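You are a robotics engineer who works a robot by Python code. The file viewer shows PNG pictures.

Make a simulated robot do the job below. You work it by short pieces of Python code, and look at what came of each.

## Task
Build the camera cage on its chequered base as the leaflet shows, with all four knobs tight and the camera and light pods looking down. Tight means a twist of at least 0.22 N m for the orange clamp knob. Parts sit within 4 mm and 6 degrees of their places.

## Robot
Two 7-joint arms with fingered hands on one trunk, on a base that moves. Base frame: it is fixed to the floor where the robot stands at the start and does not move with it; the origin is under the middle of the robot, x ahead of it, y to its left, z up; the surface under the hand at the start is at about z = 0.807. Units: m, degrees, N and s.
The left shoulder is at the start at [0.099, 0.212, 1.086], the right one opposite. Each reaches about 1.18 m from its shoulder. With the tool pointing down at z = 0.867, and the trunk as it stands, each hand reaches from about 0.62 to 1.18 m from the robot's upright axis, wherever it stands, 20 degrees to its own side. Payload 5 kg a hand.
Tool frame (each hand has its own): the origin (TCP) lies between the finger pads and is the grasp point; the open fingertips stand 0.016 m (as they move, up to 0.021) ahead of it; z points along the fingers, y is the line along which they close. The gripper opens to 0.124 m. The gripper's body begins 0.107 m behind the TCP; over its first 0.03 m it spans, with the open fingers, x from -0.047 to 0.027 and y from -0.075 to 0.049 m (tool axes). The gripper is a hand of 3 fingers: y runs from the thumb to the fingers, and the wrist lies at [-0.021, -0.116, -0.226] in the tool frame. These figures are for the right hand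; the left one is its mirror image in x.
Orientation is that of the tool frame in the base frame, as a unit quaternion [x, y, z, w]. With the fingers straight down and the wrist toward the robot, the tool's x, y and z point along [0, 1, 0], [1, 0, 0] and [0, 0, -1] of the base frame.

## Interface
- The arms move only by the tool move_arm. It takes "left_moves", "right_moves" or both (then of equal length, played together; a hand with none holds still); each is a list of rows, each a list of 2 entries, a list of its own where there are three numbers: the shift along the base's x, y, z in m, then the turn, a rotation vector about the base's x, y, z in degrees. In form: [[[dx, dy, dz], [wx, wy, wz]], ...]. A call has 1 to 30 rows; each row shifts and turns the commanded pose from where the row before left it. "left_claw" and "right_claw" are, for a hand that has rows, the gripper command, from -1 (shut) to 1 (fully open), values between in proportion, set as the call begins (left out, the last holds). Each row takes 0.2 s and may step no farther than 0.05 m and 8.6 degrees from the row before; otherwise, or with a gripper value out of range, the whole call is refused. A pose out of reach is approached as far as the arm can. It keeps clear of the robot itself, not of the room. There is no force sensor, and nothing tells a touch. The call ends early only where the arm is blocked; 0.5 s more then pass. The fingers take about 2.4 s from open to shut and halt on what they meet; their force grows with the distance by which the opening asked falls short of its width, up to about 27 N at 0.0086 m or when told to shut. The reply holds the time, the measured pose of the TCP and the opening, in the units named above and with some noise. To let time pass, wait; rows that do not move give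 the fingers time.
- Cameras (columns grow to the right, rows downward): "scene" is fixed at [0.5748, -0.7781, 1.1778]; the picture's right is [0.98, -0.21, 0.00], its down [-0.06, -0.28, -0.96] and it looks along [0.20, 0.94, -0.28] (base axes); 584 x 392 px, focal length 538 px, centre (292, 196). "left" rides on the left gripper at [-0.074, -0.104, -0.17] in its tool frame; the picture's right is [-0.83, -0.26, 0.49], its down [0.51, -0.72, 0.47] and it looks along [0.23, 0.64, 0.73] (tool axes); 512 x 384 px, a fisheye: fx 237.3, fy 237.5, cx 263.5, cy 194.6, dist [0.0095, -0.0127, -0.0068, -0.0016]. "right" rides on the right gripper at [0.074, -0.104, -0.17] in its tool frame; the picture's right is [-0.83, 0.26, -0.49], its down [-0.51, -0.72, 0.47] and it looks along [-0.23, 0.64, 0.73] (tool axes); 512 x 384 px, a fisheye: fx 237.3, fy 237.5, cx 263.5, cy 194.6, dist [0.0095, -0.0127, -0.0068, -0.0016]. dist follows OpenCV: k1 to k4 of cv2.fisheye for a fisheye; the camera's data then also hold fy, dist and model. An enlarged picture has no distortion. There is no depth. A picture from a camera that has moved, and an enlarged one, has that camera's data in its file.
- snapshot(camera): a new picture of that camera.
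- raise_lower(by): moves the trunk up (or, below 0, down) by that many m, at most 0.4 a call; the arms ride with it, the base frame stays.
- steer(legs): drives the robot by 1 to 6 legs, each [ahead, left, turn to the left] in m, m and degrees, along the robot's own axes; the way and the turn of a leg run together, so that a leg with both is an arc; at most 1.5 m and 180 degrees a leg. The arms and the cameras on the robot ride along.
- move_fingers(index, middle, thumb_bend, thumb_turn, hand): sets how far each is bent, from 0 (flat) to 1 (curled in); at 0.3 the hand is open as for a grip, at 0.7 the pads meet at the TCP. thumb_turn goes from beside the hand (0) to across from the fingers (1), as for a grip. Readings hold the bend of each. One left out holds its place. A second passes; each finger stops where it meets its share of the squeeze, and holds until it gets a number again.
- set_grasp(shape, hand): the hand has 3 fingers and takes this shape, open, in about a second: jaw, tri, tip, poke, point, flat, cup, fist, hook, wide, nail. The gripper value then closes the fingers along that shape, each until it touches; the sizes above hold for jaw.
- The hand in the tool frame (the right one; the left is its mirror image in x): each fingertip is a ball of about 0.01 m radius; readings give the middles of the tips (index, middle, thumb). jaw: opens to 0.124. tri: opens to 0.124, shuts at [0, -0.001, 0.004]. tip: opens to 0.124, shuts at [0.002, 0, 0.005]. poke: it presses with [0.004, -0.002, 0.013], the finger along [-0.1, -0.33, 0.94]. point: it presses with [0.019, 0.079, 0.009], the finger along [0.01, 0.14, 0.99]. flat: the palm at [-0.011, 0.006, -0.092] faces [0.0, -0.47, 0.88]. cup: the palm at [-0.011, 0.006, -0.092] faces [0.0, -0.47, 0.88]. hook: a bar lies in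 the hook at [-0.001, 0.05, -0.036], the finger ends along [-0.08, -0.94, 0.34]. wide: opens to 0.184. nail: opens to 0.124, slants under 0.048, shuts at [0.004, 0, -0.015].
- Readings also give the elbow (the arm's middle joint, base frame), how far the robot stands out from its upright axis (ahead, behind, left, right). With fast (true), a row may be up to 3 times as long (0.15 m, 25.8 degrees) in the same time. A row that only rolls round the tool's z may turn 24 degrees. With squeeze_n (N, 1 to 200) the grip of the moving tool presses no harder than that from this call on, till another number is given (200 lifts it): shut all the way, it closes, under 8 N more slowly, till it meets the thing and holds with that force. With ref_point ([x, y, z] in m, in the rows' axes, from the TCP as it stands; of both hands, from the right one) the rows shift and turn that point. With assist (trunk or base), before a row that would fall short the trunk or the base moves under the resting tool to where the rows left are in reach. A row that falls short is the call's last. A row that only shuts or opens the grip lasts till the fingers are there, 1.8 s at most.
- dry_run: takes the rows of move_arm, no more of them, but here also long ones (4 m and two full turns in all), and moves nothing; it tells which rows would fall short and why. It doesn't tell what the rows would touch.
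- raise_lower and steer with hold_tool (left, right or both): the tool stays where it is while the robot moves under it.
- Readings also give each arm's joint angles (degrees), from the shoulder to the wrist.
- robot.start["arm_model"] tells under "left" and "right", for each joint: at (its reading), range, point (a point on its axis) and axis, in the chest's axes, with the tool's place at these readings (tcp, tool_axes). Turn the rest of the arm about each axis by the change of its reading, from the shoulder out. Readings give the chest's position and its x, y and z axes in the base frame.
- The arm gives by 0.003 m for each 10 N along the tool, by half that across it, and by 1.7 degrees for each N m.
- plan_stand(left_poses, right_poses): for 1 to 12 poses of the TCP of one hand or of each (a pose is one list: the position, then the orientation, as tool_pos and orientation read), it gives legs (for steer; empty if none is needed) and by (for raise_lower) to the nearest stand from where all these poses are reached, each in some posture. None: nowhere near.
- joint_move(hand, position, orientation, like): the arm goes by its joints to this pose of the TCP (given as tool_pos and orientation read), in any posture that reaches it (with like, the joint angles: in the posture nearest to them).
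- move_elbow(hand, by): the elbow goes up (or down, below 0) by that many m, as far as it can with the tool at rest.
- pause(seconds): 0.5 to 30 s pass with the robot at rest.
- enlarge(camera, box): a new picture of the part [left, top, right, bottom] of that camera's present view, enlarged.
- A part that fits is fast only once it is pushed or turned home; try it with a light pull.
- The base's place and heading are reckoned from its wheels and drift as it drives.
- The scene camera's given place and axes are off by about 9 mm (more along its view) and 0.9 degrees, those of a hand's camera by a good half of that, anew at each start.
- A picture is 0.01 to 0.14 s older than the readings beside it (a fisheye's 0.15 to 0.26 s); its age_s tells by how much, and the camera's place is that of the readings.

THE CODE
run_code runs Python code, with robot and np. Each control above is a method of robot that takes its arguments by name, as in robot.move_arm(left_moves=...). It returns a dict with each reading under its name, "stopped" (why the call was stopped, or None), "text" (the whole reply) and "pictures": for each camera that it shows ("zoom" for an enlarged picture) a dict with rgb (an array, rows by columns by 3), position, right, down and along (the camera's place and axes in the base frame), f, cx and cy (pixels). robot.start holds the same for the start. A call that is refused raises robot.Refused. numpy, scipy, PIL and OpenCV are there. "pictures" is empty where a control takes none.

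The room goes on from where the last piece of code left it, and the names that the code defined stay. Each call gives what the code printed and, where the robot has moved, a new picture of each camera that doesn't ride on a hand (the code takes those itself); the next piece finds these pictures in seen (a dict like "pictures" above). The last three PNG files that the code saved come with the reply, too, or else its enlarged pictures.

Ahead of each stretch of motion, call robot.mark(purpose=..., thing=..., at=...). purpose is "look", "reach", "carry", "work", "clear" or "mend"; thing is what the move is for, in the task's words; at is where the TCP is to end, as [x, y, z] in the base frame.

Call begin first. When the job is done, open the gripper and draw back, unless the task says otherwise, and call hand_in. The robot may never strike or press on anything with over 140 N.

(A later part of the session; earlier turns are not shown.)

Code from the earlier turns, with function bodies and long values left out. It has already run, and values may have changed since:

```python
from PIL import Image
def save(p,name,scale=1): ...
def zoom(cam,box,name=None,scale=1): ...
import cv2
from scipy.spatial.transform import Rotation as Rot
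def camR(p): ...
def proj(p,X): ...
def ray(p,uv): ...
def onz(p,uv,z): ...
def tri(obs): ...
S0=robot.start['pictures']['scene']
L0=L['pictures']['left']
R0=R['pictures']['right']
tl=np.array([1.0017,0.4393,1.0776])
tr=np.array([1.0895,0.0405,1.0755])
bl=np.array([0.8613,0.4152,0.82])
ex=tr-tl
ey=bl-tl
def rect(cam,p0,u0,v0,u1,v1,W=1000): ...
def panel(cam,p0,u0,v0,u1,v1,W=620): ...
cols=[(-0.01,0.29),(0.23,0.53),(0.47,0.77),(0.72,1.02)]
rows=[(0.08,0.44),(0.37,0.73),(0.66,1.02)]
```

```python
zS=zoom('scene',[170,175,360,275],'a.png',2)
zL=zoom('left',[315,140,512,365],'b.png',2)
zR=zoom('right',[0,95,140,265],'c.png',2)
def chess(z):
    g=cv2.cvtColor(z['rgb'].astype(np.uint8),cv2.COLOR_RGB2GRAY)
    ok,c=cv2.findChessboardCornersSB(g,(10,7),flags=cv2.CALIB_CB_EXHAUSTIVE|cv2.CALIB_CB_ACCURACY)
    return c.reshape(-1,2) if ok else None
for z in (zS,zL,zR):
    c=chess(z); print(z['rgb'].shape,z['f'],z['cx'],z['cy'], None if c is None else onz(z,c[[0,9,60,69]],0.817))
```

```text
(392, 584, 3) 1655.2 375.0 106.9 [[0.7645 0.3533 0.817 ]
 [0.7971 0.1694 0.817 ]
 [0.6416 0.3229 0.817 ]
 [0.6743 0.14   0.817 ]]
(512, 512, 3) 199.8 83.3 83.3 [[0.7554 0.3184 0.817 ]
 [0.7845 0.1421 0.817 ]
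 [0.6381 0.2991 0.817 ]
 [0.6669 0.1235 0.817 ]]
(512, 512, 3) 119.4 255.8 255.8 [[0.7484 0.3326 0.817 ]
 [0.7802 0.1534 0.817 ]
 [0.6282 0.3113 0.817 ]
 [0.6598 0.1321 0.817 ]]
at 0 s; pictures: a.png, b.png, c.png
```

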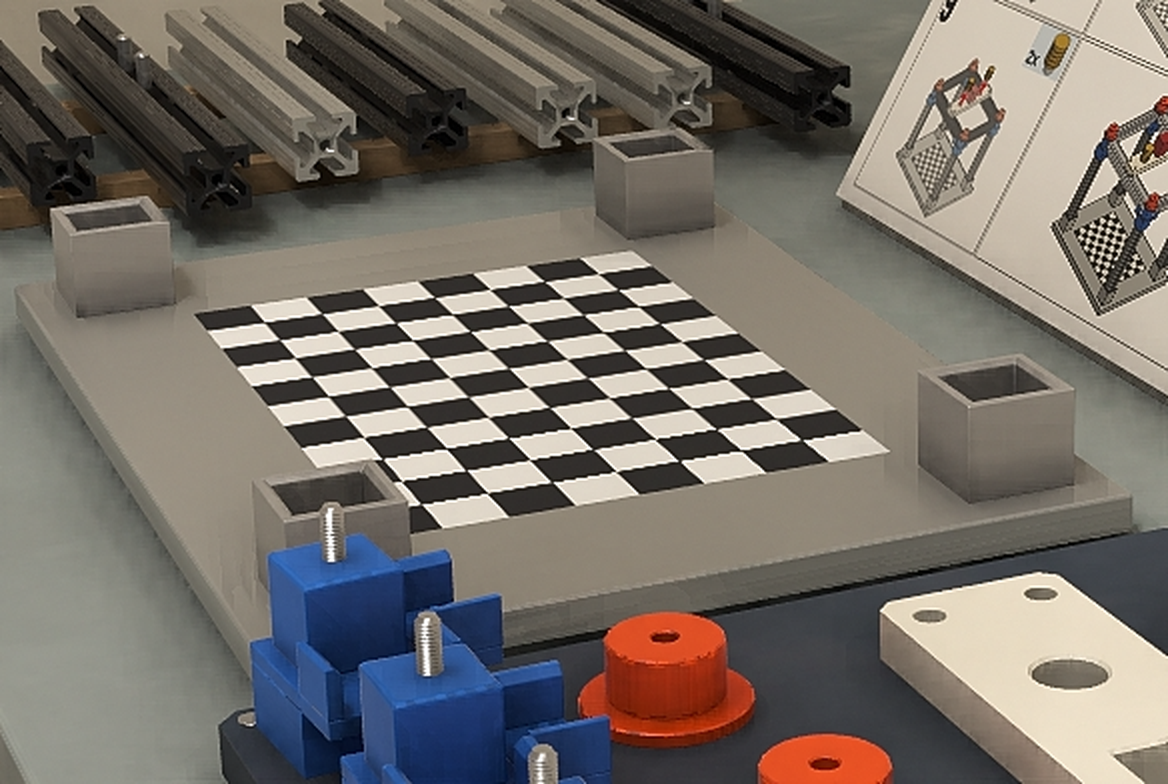

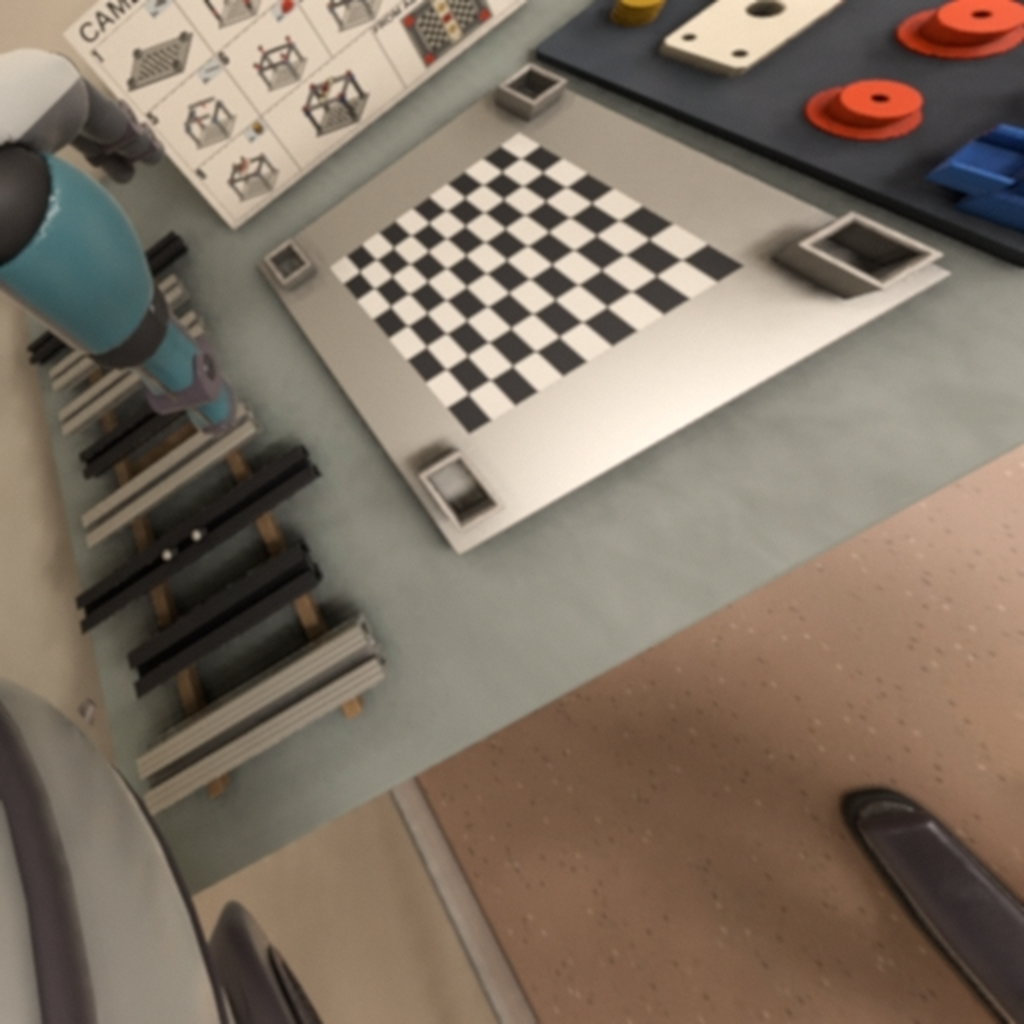

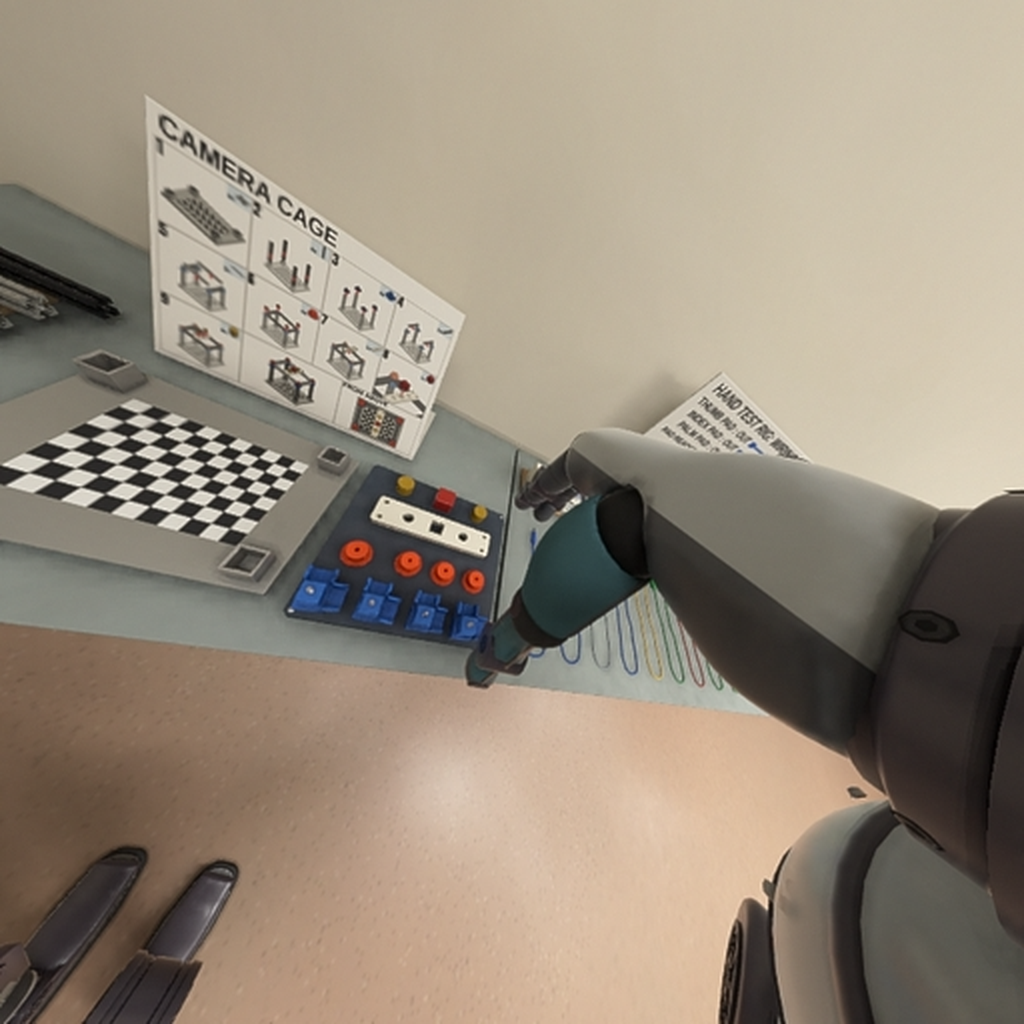

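```python
from scipy.optimize import least_squares
SQ=0.02
GI,GJ=np.meshgrid(np.arange(7),np.arange(10),indexing='ij')
CB=np.c_[(GI.ravel()-3)*SQ,(GJ.ravel()-4.5)*SQ,np.zeros(70)]
def Rz(a): return Rot.from_euler('z',a,degrees=True).as_matrix()
board=np.array([0.708,0.225,0.817,9.7])
def B2W(P,b=None):
    b=board if b is None else b
    return np.array(P,float)@Rz(b[3]).T+b[:3]
def W2B(P,b=None):
    b=board if b is None else b
    return (np.array(P,float)-b[:3])@Rz(b[3])
def corr(p,d):
    q=dict(p); R=camR(p)
    q['position']=p['position']+d[:3]@R
    R2=Rot.from_rotvec(d[3:6]).as_matrix()@R
    q['right'],q['down'],q['along']=R2
    return q
def order(z,c):
    P=W2B(onz(z,c,board[2])); P-=P.mean(0)
    idx=[np.argmin(np.linalg.norm(P[:,:2]-q[:2],axis=1)) for q in CB]
    assert len(set(idx))==70
    return c[idx]
def pnp(z,uv,P,d0=np.zeros(6)):
    f=lambda d:(proj(corr(z,d),P)-uv).ravel()
    s=least_squares(f,d0,x_scale=0.01); return s.x,np.sqrt(np.mean(s.fun**2))
tests={'zS':zS,'zL':zL,'zR':zR,'S0':S0}
tests['zS2']=zoom('scene',[198,195,318,255]); tests['zL2']=zoom('left',[350,172,492,320]); tests['zR2']=zoom('right',[8,122,100,220])
for n,z in tests.items():
    c=chess(z)
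    if c is None: print(n,'none',z['f'],z['cx'],z['cy']); continue
    c=order(z,c)
    for off in (0,0.5):
        d,e=pnp(z,c+off,B2W(CB)); print(n,off,z['f'],np.round(d[:3]*1000,1),np.round(np.degrees(d[3:]),3),round(e,3))
```

```text
zS 0 1655.2 [-11.3  -2.4   9. ] [ 0.656 -0.22  -1.276] 0.222
zS 0.5 1655.2 [-11.3  -2.3   9.1] [ 0.638 -0.203 -1.277] 0.222
zL 0 199.8 [-5.8 -1.7 -3.4] [ 0.822 -0.029 -0.028] 0.053
zL 0.5 199.8 [-5.7 -3.6 -4.7] [ 0.855  0.159 -0.157] 0.054
zR 0 119.4 [ 2.1 -0.9 10.6] [ 0.342  0.263 -0.127] 0.102
zR 0.5 119.4 [-0.3 -1.3  9.4] [ 0.169  0.095 -0.123] 0.1
S0 none 538.5 292.0 196.0
zS2 0 2620.7 [-11.1  -2.    9.8] [ 0.629 -0.197 -1.264] 0.207
zS2 0.5 2620.7 [-11.1  -2.    9.8] [ 0.618 -0.186 -1.265] 0.207
zL2 0 223.5 [-5.5 -1.8 -4. ] [ 0.785  0.053 -0.05 ] 0.048
zL2 0.5 223.5 [-5.4 -3.4 -5.2] [ 0.813  0.222 -0.165] 0.048
zR2 0 218.5 [ 2.3 -1.7 11.1] [ 0.391  0.337 -0.079] 0.084
zR2 0.5 218.5 [ 1.  -1.9 10.5] [ 0.297  0.245 -0.077] 0.086
at 0 s; pictures: 029_zoom.png, 030_zoom.png, 031_zoom.png
```

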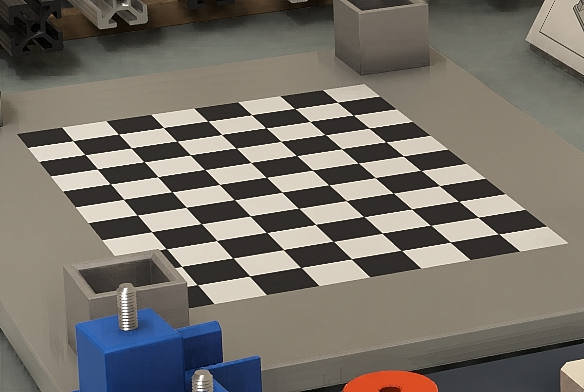

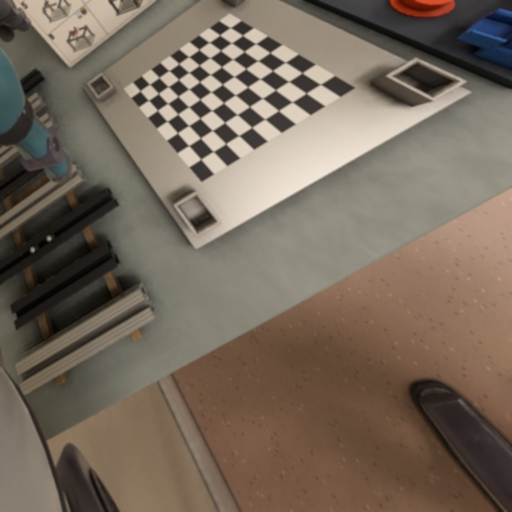

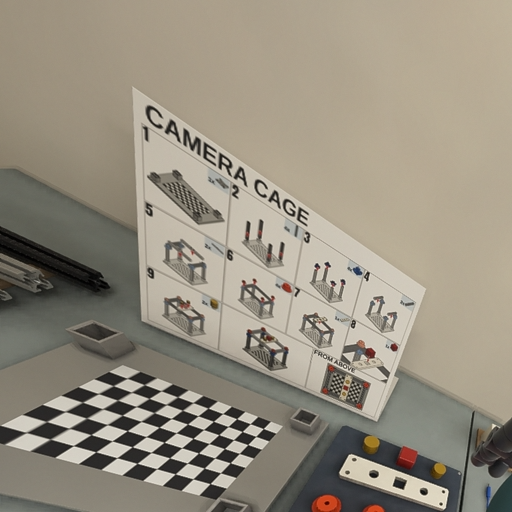

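```python
def gray(z): return cv2.cvtColor(z['rgb'].astype(np.uint8),cv2.COLOR_RGB2GRAY).astype(np.float32)
def saddle(z,Pw,Rw,half=0.006,n=25,it=4):
    """refine chess corners by point symmetry in the board plane; z is a (corrected) picture; gives uv, quality"""
    g=cv2.GaussianBlur(gray(z),(0,0),0.6); H,W=g.shape
    s=np.linspace(-half,half,n); a,b=np.meshgrid(s,s); a=a.ravel();b=b.ravel()
    w=np.exp(-(a*a+b*b)/(2*(half*0.6)**2)); out=[];Q=[]
    from scipy.ndimage import map_coordinates as mc
    for P in Pw:
        c=proj(z,P)[0]
        J=np.c_[(proj(z,P+Rw[:,0]*1e-3)[0]-c),(proj(z,P+Rw[:,1]*1e-3)[0]-c)]/1e-3
        D=np.c_[a,b]@J.T
        if (c+D).min()<1 or (c+D)[:,0].max()>W-2 or (c+D)[:,1].max()>H-2 or ((P-z['position'])@z['along']<0.02): out.append(c);Q.append(9);continue
        def f(x):
            return w*(mc(g,[x[1]+D[:,1],x[0]+D[:,0]],order=1)-mc(g,[x[1]-D[:,1],x[0]-D[:,0]],order=1))
        x=c.copy()
        for _ in range(8):
            r=f(x); Jx=np.c_[(f(x+[.3,0])-f(x-[.3,0]))/.6,(f(x+[0,.3])-f(x-[0,.3]))/.6]
            dx=-np.linalg.lstsq(Jx,r,rcond=None)[0]; x+=np.clip(dx,-2,2)
            if np.abs(dx).max()<0.01: break
        v=mc(g,[x[1]+D[:,1],x[0]+D[:,0]],order=1); T=np.sign(a*b)
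        cc=abs(np.corrcoef(v,T)[0,1]) if v.std()>8 else 0
        q=np.sqrt((f(x)**2).sum()/(w**2).sum())/max(v.std(),1)
        if cc<0.75 or np.abs(np.linalg.solve(J,x-c)).max()>0.005: q=9
        out.append(x);Q.append(q)
    return np.array(out),np.array(Q)
def norm_xy(z,uv,o=0): 
    d=ray(z,uv+o)@camR(z).T; return d
ref={}
for cam,p0,boxes,zz in (('scene',S0,[[198,195,318,255],[100,120,400,320]],zS),('left',L0,[[380,200,440,260],[400,230,460,290],[350,172,492,320]],zL),('right',R0,[[40,140,90,190],[20,160,70,210],[8,122,100,220]],zR)):
    d,e=pnp(zz,order(zz,chess(zz)),B2W(CB))
    pics=[p0]+[zoom(cam,b) for b in boxes]
    res=[]
    for z in pics:
        uv,q=saddle(corr(z,d),B2W(CB),Rz(board[3])); ok=q<0.25
        r=(uv-proj(corr(z,d),B2W(CB)))[ok]
        print(cam,z['f'],z['cx'],z['cy'],ok.sum(),'mean px',r.mean(0),'sd',r.std(0),'in mrad',r.mean(0)/z['f']*1000)
Image.fromarray(np.zeros((8,8,3),np.uint8)).save('n.png')
```

```text
scene 538.5 292.0 196.0 55 mean px [-0.2395 -0.2891] sd [0.1455 0.0653] in mrad [-0.4447 -0.5368]
scene 2620.7 457.5 54.9 67 mean px [0.6095 0.5019] sd [0.1336 0.0817] in mrad [0.2326 0.1915]
scene 1048.3 373.8 149.3 53 mean px [-0.0913 -0.1026] sd [0.0998 0.0732] in mrad [-0.0871 -0.0979]
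left 237.3 263.5 194.6 70 mean px [-0.1849 -0.2059] sd [0.0586 0.0402] in mrad [-0.7791 -0.8677]
left 1219.1 -651.0 25.4 32 mean px [1.4865 1.8151] sd [0.3229 0.224 ] in mrad [1.2193 1.4889]
left 940.3 -614.0 -96.8 37 mean px [0.999  1.1561] sd [0.2835 0.2048] in mrad [1.0625 1.2295]
left 223.5 32.4 32.4 70 mean px [0.0727 0.0649] sd [0.0634 0.0409] in mrad [0.3251 0.2903]
right 237.3 263.5 194.6 70 mean px [ 0.09   -0.1628] sd [0.0487 0.0433] in mrad [ 0.3793 -0.686 ]
right 931.7 1347.5 431.4 36 mean px [2.8079 1.6042] sd [0.2904 0.096 ] in mrad [3.0137 1.7218]
right 755.8 1317.6 308.2 49 mean px [2.2157 0.9807] sd [0.3875 0.1417] in mrad [2.9316 1.2976]
right 218.5 468.5 468.5 70 mean px [0.3896 0.0721] sd [0.1337 0.0362] in mrad [1.7832 0.3302]
at 0 s; pictures: n.png
```

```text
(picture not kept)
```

```python
def fix(p,cam):
    p=dict(p); p['cx']-=0.45; p['cy']-=0.45; p['cam']=cam; return p
def snap(cam): return fix(robot.snapshot(camera=cam)['pictures'][cam],cam)
def zm(cam,box): 
    return fix(robot.enlarge(camera=cam,box=[float(b) for b in box])['pictures']['zoom'],cam)
for i in range(3):
    r=robot.snapshot(camera='left'); p=r['pictures']['left']; print(p['position'],p['along'],p['age_s'],r.keys())
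z=zm('left',[380.5,200.5,420.5,240.5]); print(z['f'])
z=zm('left',[240,180,280,220]); print(z['f'])
z=zm('left',[240,180,260,200]); print(z['f'])
Image.fromarray(np.zeros((8,8,3),np.uint8)).save('n.png')
```

```text
[0.627  0.3323 1.2445] [ 0.6414  0.2317 -0.7314] 0.189 dict_keys(['stopped', 'text', 'taken', 'pictures'])
[0.627  0.3323 1.2445] [ 0.6414  0.2317 -0.7314] 0.189 dict_keys(['stopped', 'text', 'taken', 'pictures'])
[0.627  0.3323 1.2445] [ 0.6414  0.2317 -0.7314] 0.189 dict_keys(['stopped', 'text', 'taken', 'pictures'])
1910.0
1910.0
1910.0
at 0 s; pictures: n.png
```

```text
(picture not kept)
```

```python
CAL={'scene':np.zeros(6),'left':np.zeros(6),'right':np.zeros(6)}
CAL['scene']=pnp(fix(zS,'scene'),order(zS,chess(zS)),B2W(CB))[0]
CAL['left']=pnp(fix(zL,'left'),order(zL,chess(zL)),B2W(CB))[0]
CAL['right']=pnp(fix(zR,'right'),order(zR,chess(zR)),B2W(CB))[0]
OBS=[]
def blank(): Image.fromarray(np.zeros((4,4,3),np.uint8)).save('n.png')
def boxfor(p,Pw,pad=6,minsz=0):
    uv=proj(p,Pw); H,W=p['rgb'].shape[:2]
    b=np.array([uv[:,0].min()-pad,uv[:,1].min()-pad,uv[:,0].max()+pad,uv[:,1].max()+pad])
    for i in (0,1):
        if b[i+2]-b[i]<minsz: m=(b[i]+b[i+2])/2; b[i]=m-minsz/2;b[i+2]=m+minsz/2
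    b=np.clip(b,0,[W,H,W,H])
    return b if (b[2]-b[0]>4 and b[3]-b[1]>4) else None
def board_obs(cam,d=None,keep=True,verbose=True):
    p=snap(cam); d=CAL[cam].copy() if d is None else d; Pw=B2W(CB); Rw=Rz(board[3])
    groups=[np.arange(70)] if cam=='scene' else [np.where(m)[0] for m in (((GI.ravel()<4)==a)&((GJ.ravel()<5)==b) for a in (0,1) for b in (0,1))]
    idx=[];rays=[]
    for g in groups:
        pc=corr(p,d); uv=proj(pc,Pw[g]); H,W=p['rgb'].shape[:2]
        ang=np.degrees(np.arccos(np.clip(((Pw[g]-pc['position'])@pc['along'])/np.linalg.norm(Pw[g]-pc['position'],axis=1),-1,1)))
        g=g[(uv[:,0]>3)&(uv[:,0]<W-3)&(uv[:,1]>3)&(uv[:,1]<H-3)&(ang<63)]
        if len(g)<2: continue
        b=boxfor(pc,Pw[g],8,30)
        if b is None: continue
        z=zm(cam,b); uv,q=saddle(corr(z,d),Pw[g],Rw); ok=q<0.3
        if ok.sum(): idx+=list(g[ok]); rays+=list(ray(z,uv[ok])@camR(z).T)
    if len(idx)<8:
        if verbose: print(cam,'board: only',len(idx))
        return None
    o=dict(cam=cam,pos=p['position'],R=camR(p),idx=np.array(idx),rays=np.array(rays),pic=p)
    for k in range(3):
        s=least_squares(lambda x:np.r_[rres(o,x,board).ravel()/2e-4,(x-CAL[cam])/np.r_[[.003]*3,[.01]*3]],d,x_scale=0.01,loss='soft_l1'); d=s.x
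        e=np.linalg.norm(rres(o,d,board),axis=1); ok=e<max(3*np.median(e),3e-4)
        o['idx']=o['idx'][ok];o['rays']=o['rays'][ok]
    o['d']=d
    if verbose: print(cam,'board n',len(o['idx']),'rms mrad',round(1000*np.sqrt((e[ok]**2).mean()),3),'d-CAL mm',np.round((d-CAL[cam])[:3]*1000,2),'deg',np.round(np.degrees((d-CAL[cam])[3:]),3))
    if keep: OBS.append(o)
    return o
def rres(o,d,b,sq=1.0):
    pos=o['pos']+d[:3]@o['R']; R=Rot.from_rotvec(d[3:6]).as_matrix()@o['R']
    c=(B2W(CB[o['idx']]*sq,b)-pos)@R.T; c/=np.linalg.norm(c,axis=1)[:,None]
    return c-o['rays']
oS=board_obs('scene');oL=board_obs('left');oR=board_obs('right')
def solve(free_sq=False,sp=0.0003,sr=0.0012,verbose=True,extra=None):
    global board
    cams=['scene','left','right']; n=len(OBS)
    def f(x):
        b=x[:4]; C={c:x[4+6*i:10+6*i] for i,c in enumerate(cams)}; sq=x[22]; r=[[(sq-1)/(0.05 if free_sq else 1e-5)]]
        r.append(C['scene']/np.r_[.007,.007,.012,[.012]*3])
        for c in cams[1:]: r.append(C[c]/np.r_[.004,.004,.006,[.007]*3])
        for k,o in enumerate(OBS):
            e=x[23+6*k:29+6*k]
            r.append(rres(o,C[o['cam']]+e,b,sq).ravel()/(1.5e-4 if o['cam']=='scene' else 3e-4))
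            r.append(e/(np.r_[[sp]*3,[sr]*3] if o['cam']!='scene' else 1e-6))
        if extra: r.append(extra(b,C))
        return np.concatenate(r)
    x0=np.r_[board,CAL['scene'],CAL['left'],CAL['right'],1,np.zeros(6*n)]
    s=least_squares(f,x0,x_scale=np.r_[.001,.001,.001,.1,[.001]*19,[.001]*(6*n)],method='lm')
    x=s.x; board=x[:4].copy(); sd=np.sqrt(np.diag(np.linalg.inv(s.jac.T@s.jac)))
    for i,c in enumerate(cams): CAL[c]=x[4+6*i:10+6*i].copy()
    for k,o in enumerate(OBS): o['d']=CAL[o['cam']]+x[23+6*k:29+6*k]; o['e']=x[23+6*k:29+6*k]
    if verbose:
        print('board',board,'sd',sd[:4],'sq',x[22],sd[22])
        for i,c in enumerate(cams): print(c,np.round(CAL[c][:3]*1000,2),np.round(np.degrees(CAL[c][3:]),3),'sd',np.round(sd[4+6*i:7+6*i]*1000,1))
solve(True); solve(False); blank()
```

```text
scene board n 67 rms mrad 0.041 d-CAL mm [0.21 0.48 0.76] deg [-0.03   0.025  0.019]
left board n 56 rms mrad 0.109 d-CAL mm [-0.5   2.62  0.1 ] deg [-0.22  -0.071  0.208]
right board n 60 rms mrad 0.097 d-CAL mm [ 1.31 -0.33  0.7 ] deg [0.135 0.149 0.014]
board [0.7071 0.2228 0.8154 9.7927] sd [0.0035 0.0032 0.0049 0.2273] sq 1.0004130186023419 0.00880805194310421
scene [-9.86  0.36  7.74] [ 0.607 -0.089 -1.23 ] sd [4.3 4.  7.3]
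left [-3.26 -0.14 -4.72] [0.627 0.117 0.144] sd [3.5 3.1 3.8]
right [ 2.47  0.75 11.44] [ 0.265  0.281 -0.04 ] sd [3.1 2.8 3.5]
board [0.707  0.2227 0.8156 9.7934] sd [0.0033 0.0028 0.0032 0.2269] sq 1.0000000005325642 9.999993755067766e-06
scene [-9.91  0.24  8.05] [ 0.607 -0.088 -1.23 ] sd [4.2 3.1 3. ]
left [-3.16 -0.19 -4.76] [0.627 0.117 0.144] sd [2.8 2.9 3.7]
right [ 2.41  0.71 11.44] [ 0.264  0.282 -0.04 ] sd [2.8 2.7 3.5]
at 0 s; pictures: none, as the robot has not moved
```

```python
CUR={'scene':oS,'left':oL,'right':oR}
def look(cam,Pw,pad=4,minsz=20,o=None):
    o=o or CUR[cam]; pc=corr(o['pic'],o['d']); b=boxfor(pc,Pw,pad,minsz)
    if b is None: return None
    return corr(zm(cam,b),o['d'])
def box_pts(c,h):
    return np.array([[c[0]+a*h[0],c[1]+b*h[1],c[2]+d*h[2]] for a in(-1,1) for b in(-1,1) for d in(-1,1)])
def ortho(z,c,hx,hy,res=0.0001,grid=0.005):
    """top view in board frame at height c[2]; up = +X, left = +Y"""
    xs=np.arange(c[0]+hx,c[0]-hx,-res); ys=np.arange(c[1]+hy,c[1]-hy,-res)
    Y,X=np.meshgrid(ys,xs); P=B2W(np.c_[X.ravel(),Y.ravel(),np.full(X.size,c[2])])
    m=proj(z,P).astype(np.float32)
    im=cv2.remap(z['rgb'].astype(np.uint8),m[:,0].reshape(X.shape),m[:,1].reshape(X.shape),cv2.INTER_CUBIC).copy()
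    if grid:
        for x in np.arange(np.ceil(xs[-1]/grid)*grid,xs[0],grid):
            r=int(round((xs[0]-x)/res)); cv2.line(im,(0,r),(8,r),(255,255,0),1)
            cv2.putText(im,f'{x*1000:.0f}',(10,r+4),0,0.35,(255,255,0),1)
            for y in np.arange(np.ceil(ys[-1]/grid)*grid,ys[0],grid):
                cc=int(round((ys[0]-y)/res)); im[max(r-1,0):r+1,max(cc-1,0):cc+1]=(0,255,0)
        for y in np.arange(np.ceil(ys[-1]/grid)*grid,ys[0],grid):
            cc=int(round((ys[0]-y)/res)); cv2.line(im,(cc,0),(cc,8),(255,255,0),1); cv2.putText(im,f'{y*1000:.0f}',(cc-12,20),0,0.35,(255,255,0),1)
    return im
def oview(cam,c,hx,hy,res=0.0001,grid=0.005):
    z=look(cam,B2W(box_pts(c,[hx,hy,0])))
    if z is None: return np.zeros((int(round(2*hx/res)),int(round(2*hy/res)),3),np.uint8)
    return ortho(z,c,hx,hy,res,grid)
def tile(ims,n):
    h=max(i.shape[0] for i in ims);w=max(i.shape[1] for i in ims)
    ims=[np.pad(i,((0,h-i.shape[0]+3),(0,w-i.shape[1]+3),(0,0))) for i in ims]
    while len(ims)%n: ims.append(np.zeros_like(ims[0]))
    return np.vstack([np.hstack(ims[k:k+n]) for k in range(0,len(ims),n)])
def out(im,name): Image.fromarray(im).save(name)
ims=[]
for sx,sy in ((1,1),(1,-1),(-1,1),(-1,-1)):
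    for cam in ('scene','left','right'):
        ims.append(oview(cam,[sx*0.1,sy*0.14,0.025],0.025,0.025,0.000125))
out(tile(ims[:6],3),'a.png');out(tile(ims[6:],3),'b.png')
```

```text
at 0 s; pictures: a.png, b.png
```

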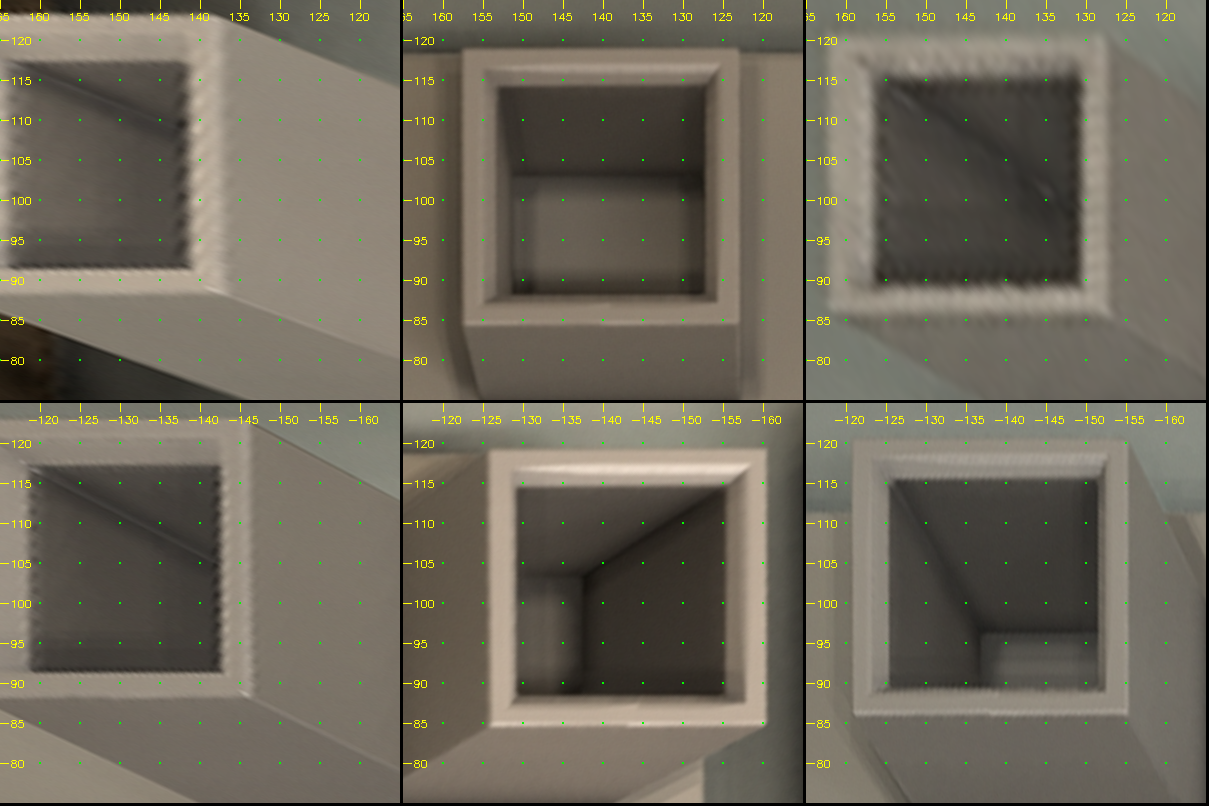

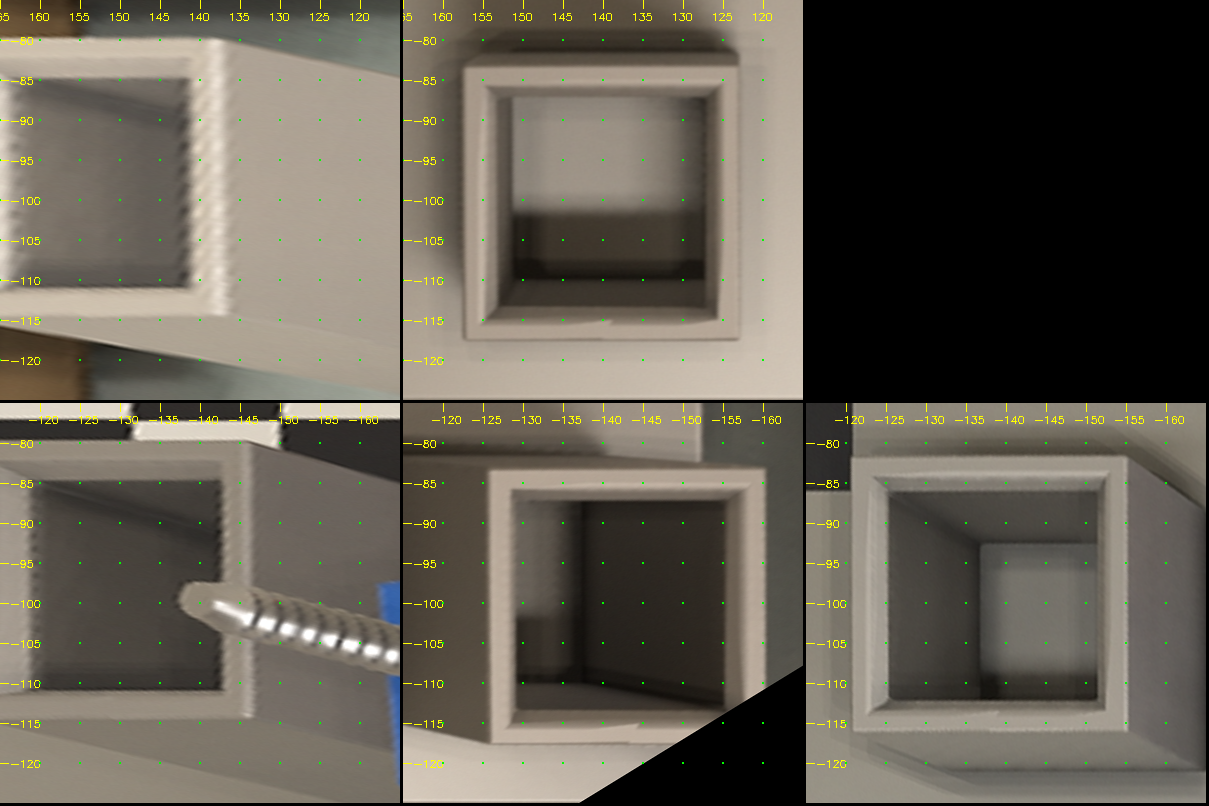

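```python
ims=[]
for sx,sy in ((1,1),(1,-1)):
    for cam in ('scene','left','right'):
        ims.append(oview(cam,[sx*0.1,sy*0.14,0.029],0.025,0.025,0.000125))
out(tile(ims,3),'a.png')
print(W2B(CUR['scene']['pos']),W2B(CUR['left']['pos']),W2B(CUR['right']['pos']))
im1=oview('left',[0.0,0.36,0.03],0.26,0.15,0.0005,0.02)
im2=oview('scene',[0.0,0.36,0.03],0.26,0.15,0.0005,0.02)
out(tile([im1,im2],2),'b.png')
```

```text
[-0.3005 -0.9637  0.3622] [-0.0602  0.1216  0.4289] [-0.1961 -0.3009  0.4515]
at 0 s; pictures: a.png, b.png
```

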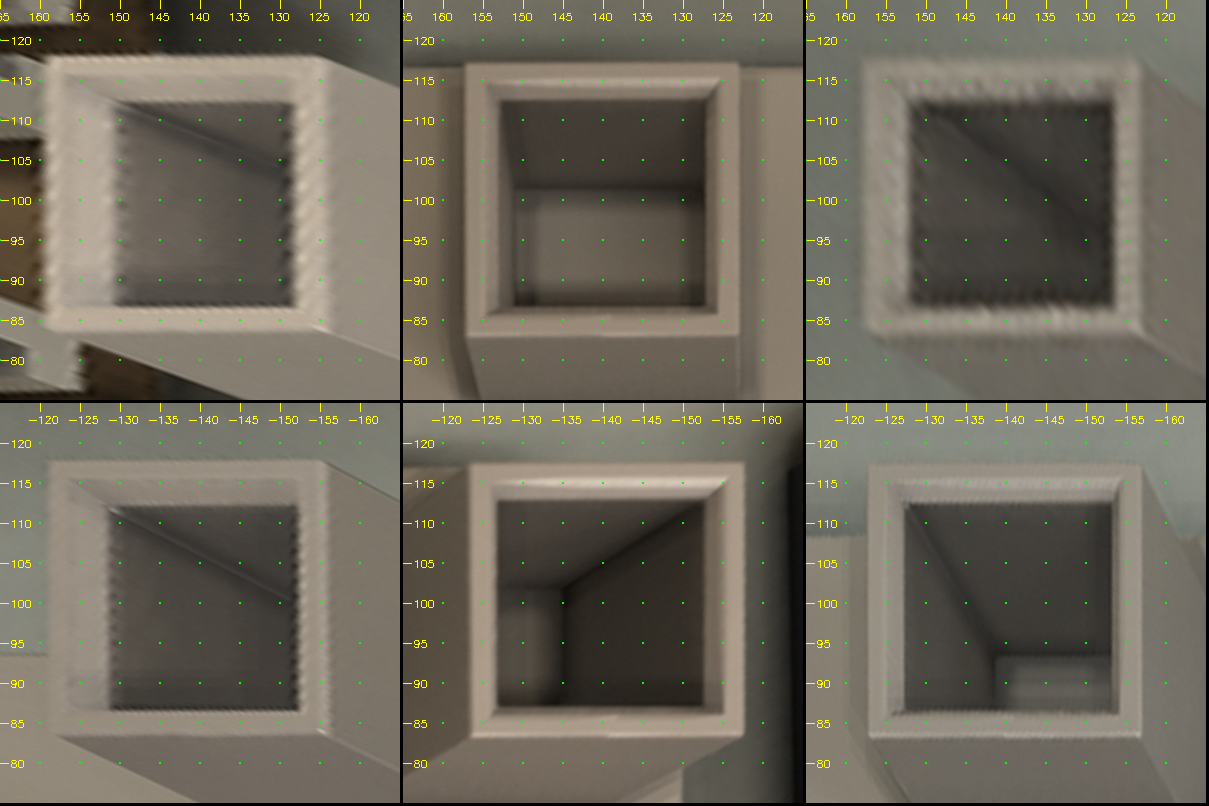

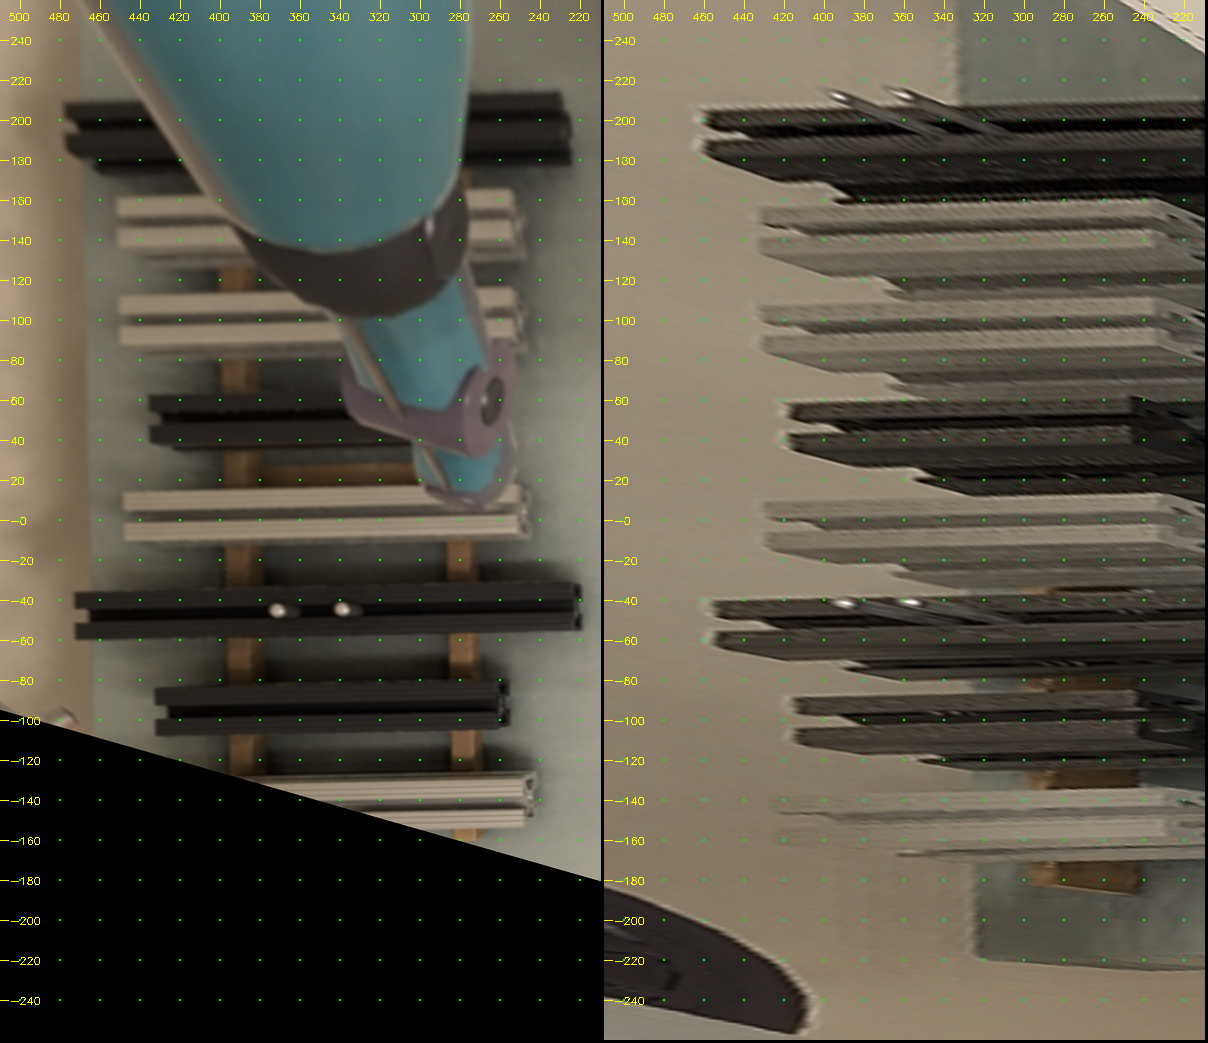

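```python
im1=oview('left',[0.025,0.345,0.0245],0.20,0.14,0.0004,0.02)
im2=oview('scene',[0.025,0.345,0.0245],0.20,0.14,0.0004,0.02)
out(tile([im1,im2],2),'a.png')
im1=oview('right',[0.0,-0.33,0.012],0.18,0.17,0.0005,0.02)
im2=oview('scene',[0.0,-0.33,0.012],0.18,0.17,0.0005,0.02)
out(tile([im1,im2],2),'b.png')
```

```text
at 0 s; pictures: a.png, b.png
```

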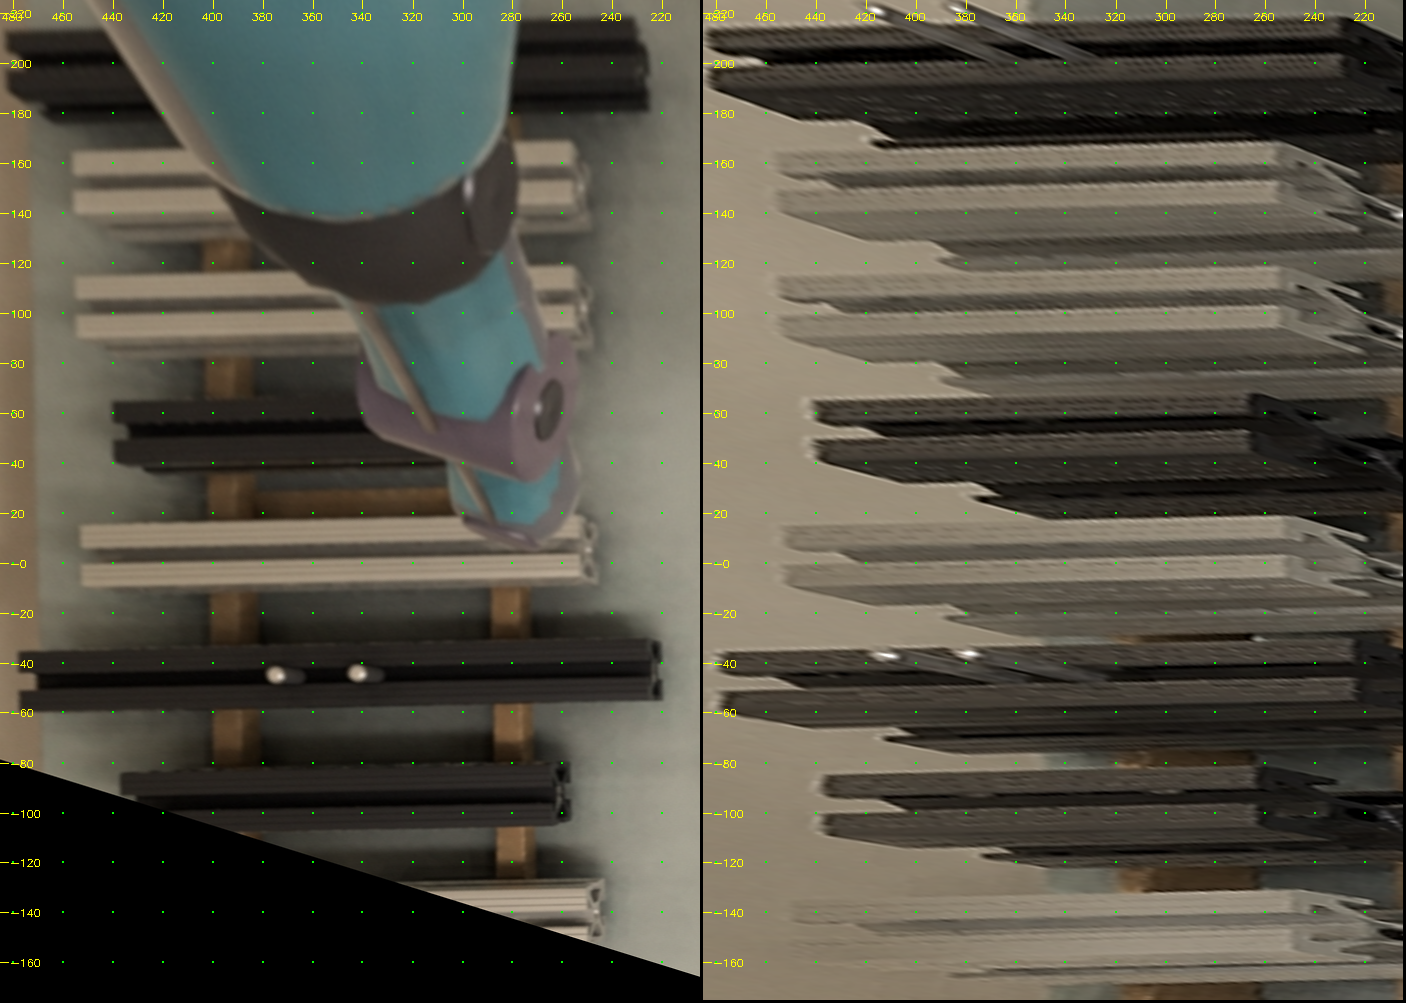

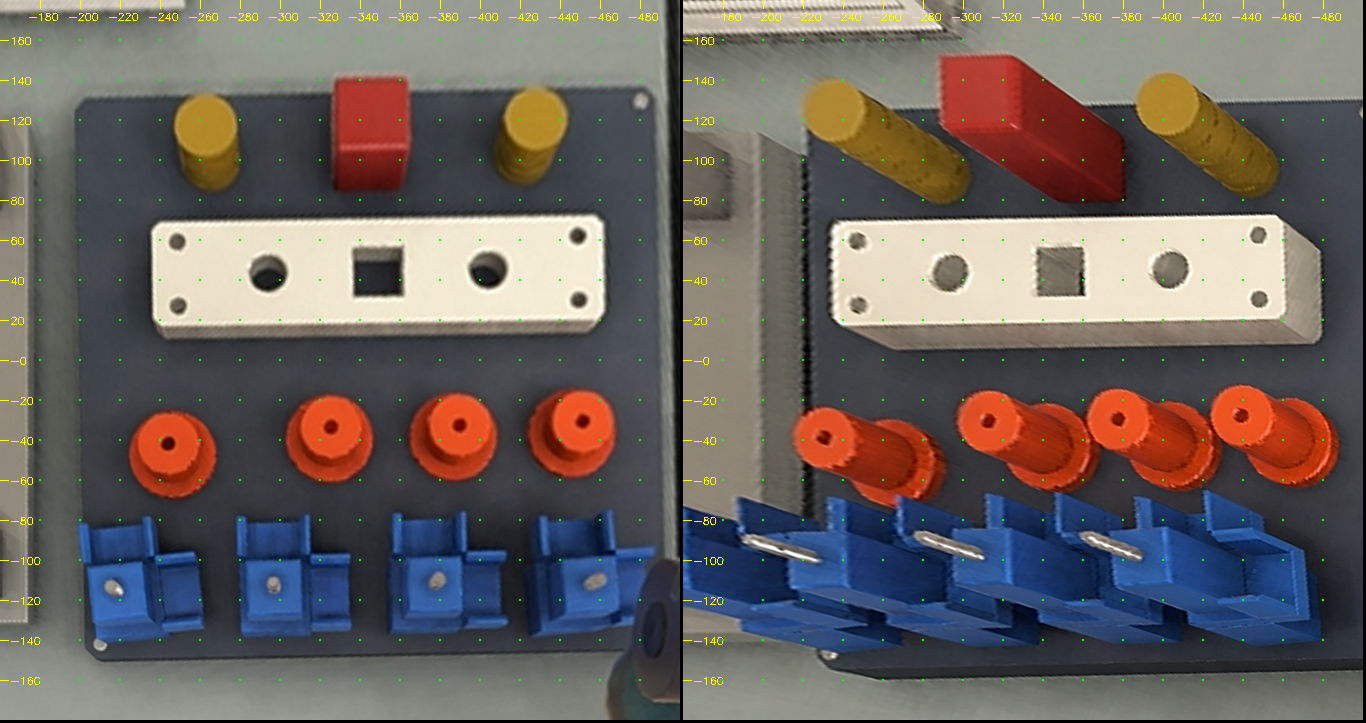

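```python
def showpic(z,scale=2): return cv2.resize(z['rgb'].astype(np.uint8),None,fx=scale,fy=scale,interpolation=cv2.INTER_CUBIC)
def side(z,c,axis,hu,hz,res=0.0001,grid=0.005):
    """vertical plane view in board frame. axis='Y': plane Y=c[1], right=+X ; axis='X': plane X=c[0], right=-Y"""
    zs=np.arange(c[2]+hz,c[2]-hz,-res)
    us=np.arange(c[0]-hu,c[0]+hu,res) if axis=='Y' else np.arange(c[1]+hu,c[1]-hu,-res)
    U,Z=np.meshgrid(us,zs)
    P=np.c_[U.ravel(),np.full(U.size,c[1]),Z.ravel()] if axis=='Y' else np.c_[np.full(U.size,c[0]),U.ravel(),Z.ravel()]
    m=proj(z,B2W(P)).astype(np.float32)
    im=cv2.remap(z['rgb'].astype(np.uint8),m[:,0].reshape(U.shape),m[:,1].reshape(U.shape),cv2.INTER_CUBIC).copy()
    if grid:
        ug=np.arange(np.ceil(us.min()/grid)*grid,us.max(),grid)
        for x in np.arange(np.ceil(zs[-1]/grid)*grid,zs[0],grid):
            r=int(round((zs[0]-x)/res)); cv2.putText(im,f'{x*1000:.0f}',(2,r+4),0,0.35,(255,255,0),1)
            for y in ug:
                cc=int(round(abs(us[0]-y)/res)); im[max(r-1,0):r+1,max(cc-1,0):cc+1]=(0,255,0)
        for y in ug:
            cc=int(round(abs(us[0]-y)/res)); cv2.putText(im,f'{y*1000:.0f}',(cc-12,12),0,0.35,(255,255,0),1)
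    return im
def sview(cam,c,axis,hu,hz,res=0.0001,grid=0.005):
    z=look(cam,B2W(box_pts(c,[hu,0,hz] if axis=='Y' else [0,hu,hz])))
    if z is None: return np.zeros((int(round(2*hz/res)),int(round(2*hu/res)),3),np.uint8)
    return side(z,c,axis,hu,hz,res,grid)
ims=[oview(cam,[-0.112,-0.44,0.05],0.035,0.04,0.000125) for cam in ('scene','right')]
ims+=[oview(cam,[-0.04,-0.44,0.02],0.03,0.04,0.000125) for cam in ('scene','right')]
out(tile(ims,2),'a.png')
```

```text
at 0 s; pictures: a.png
```

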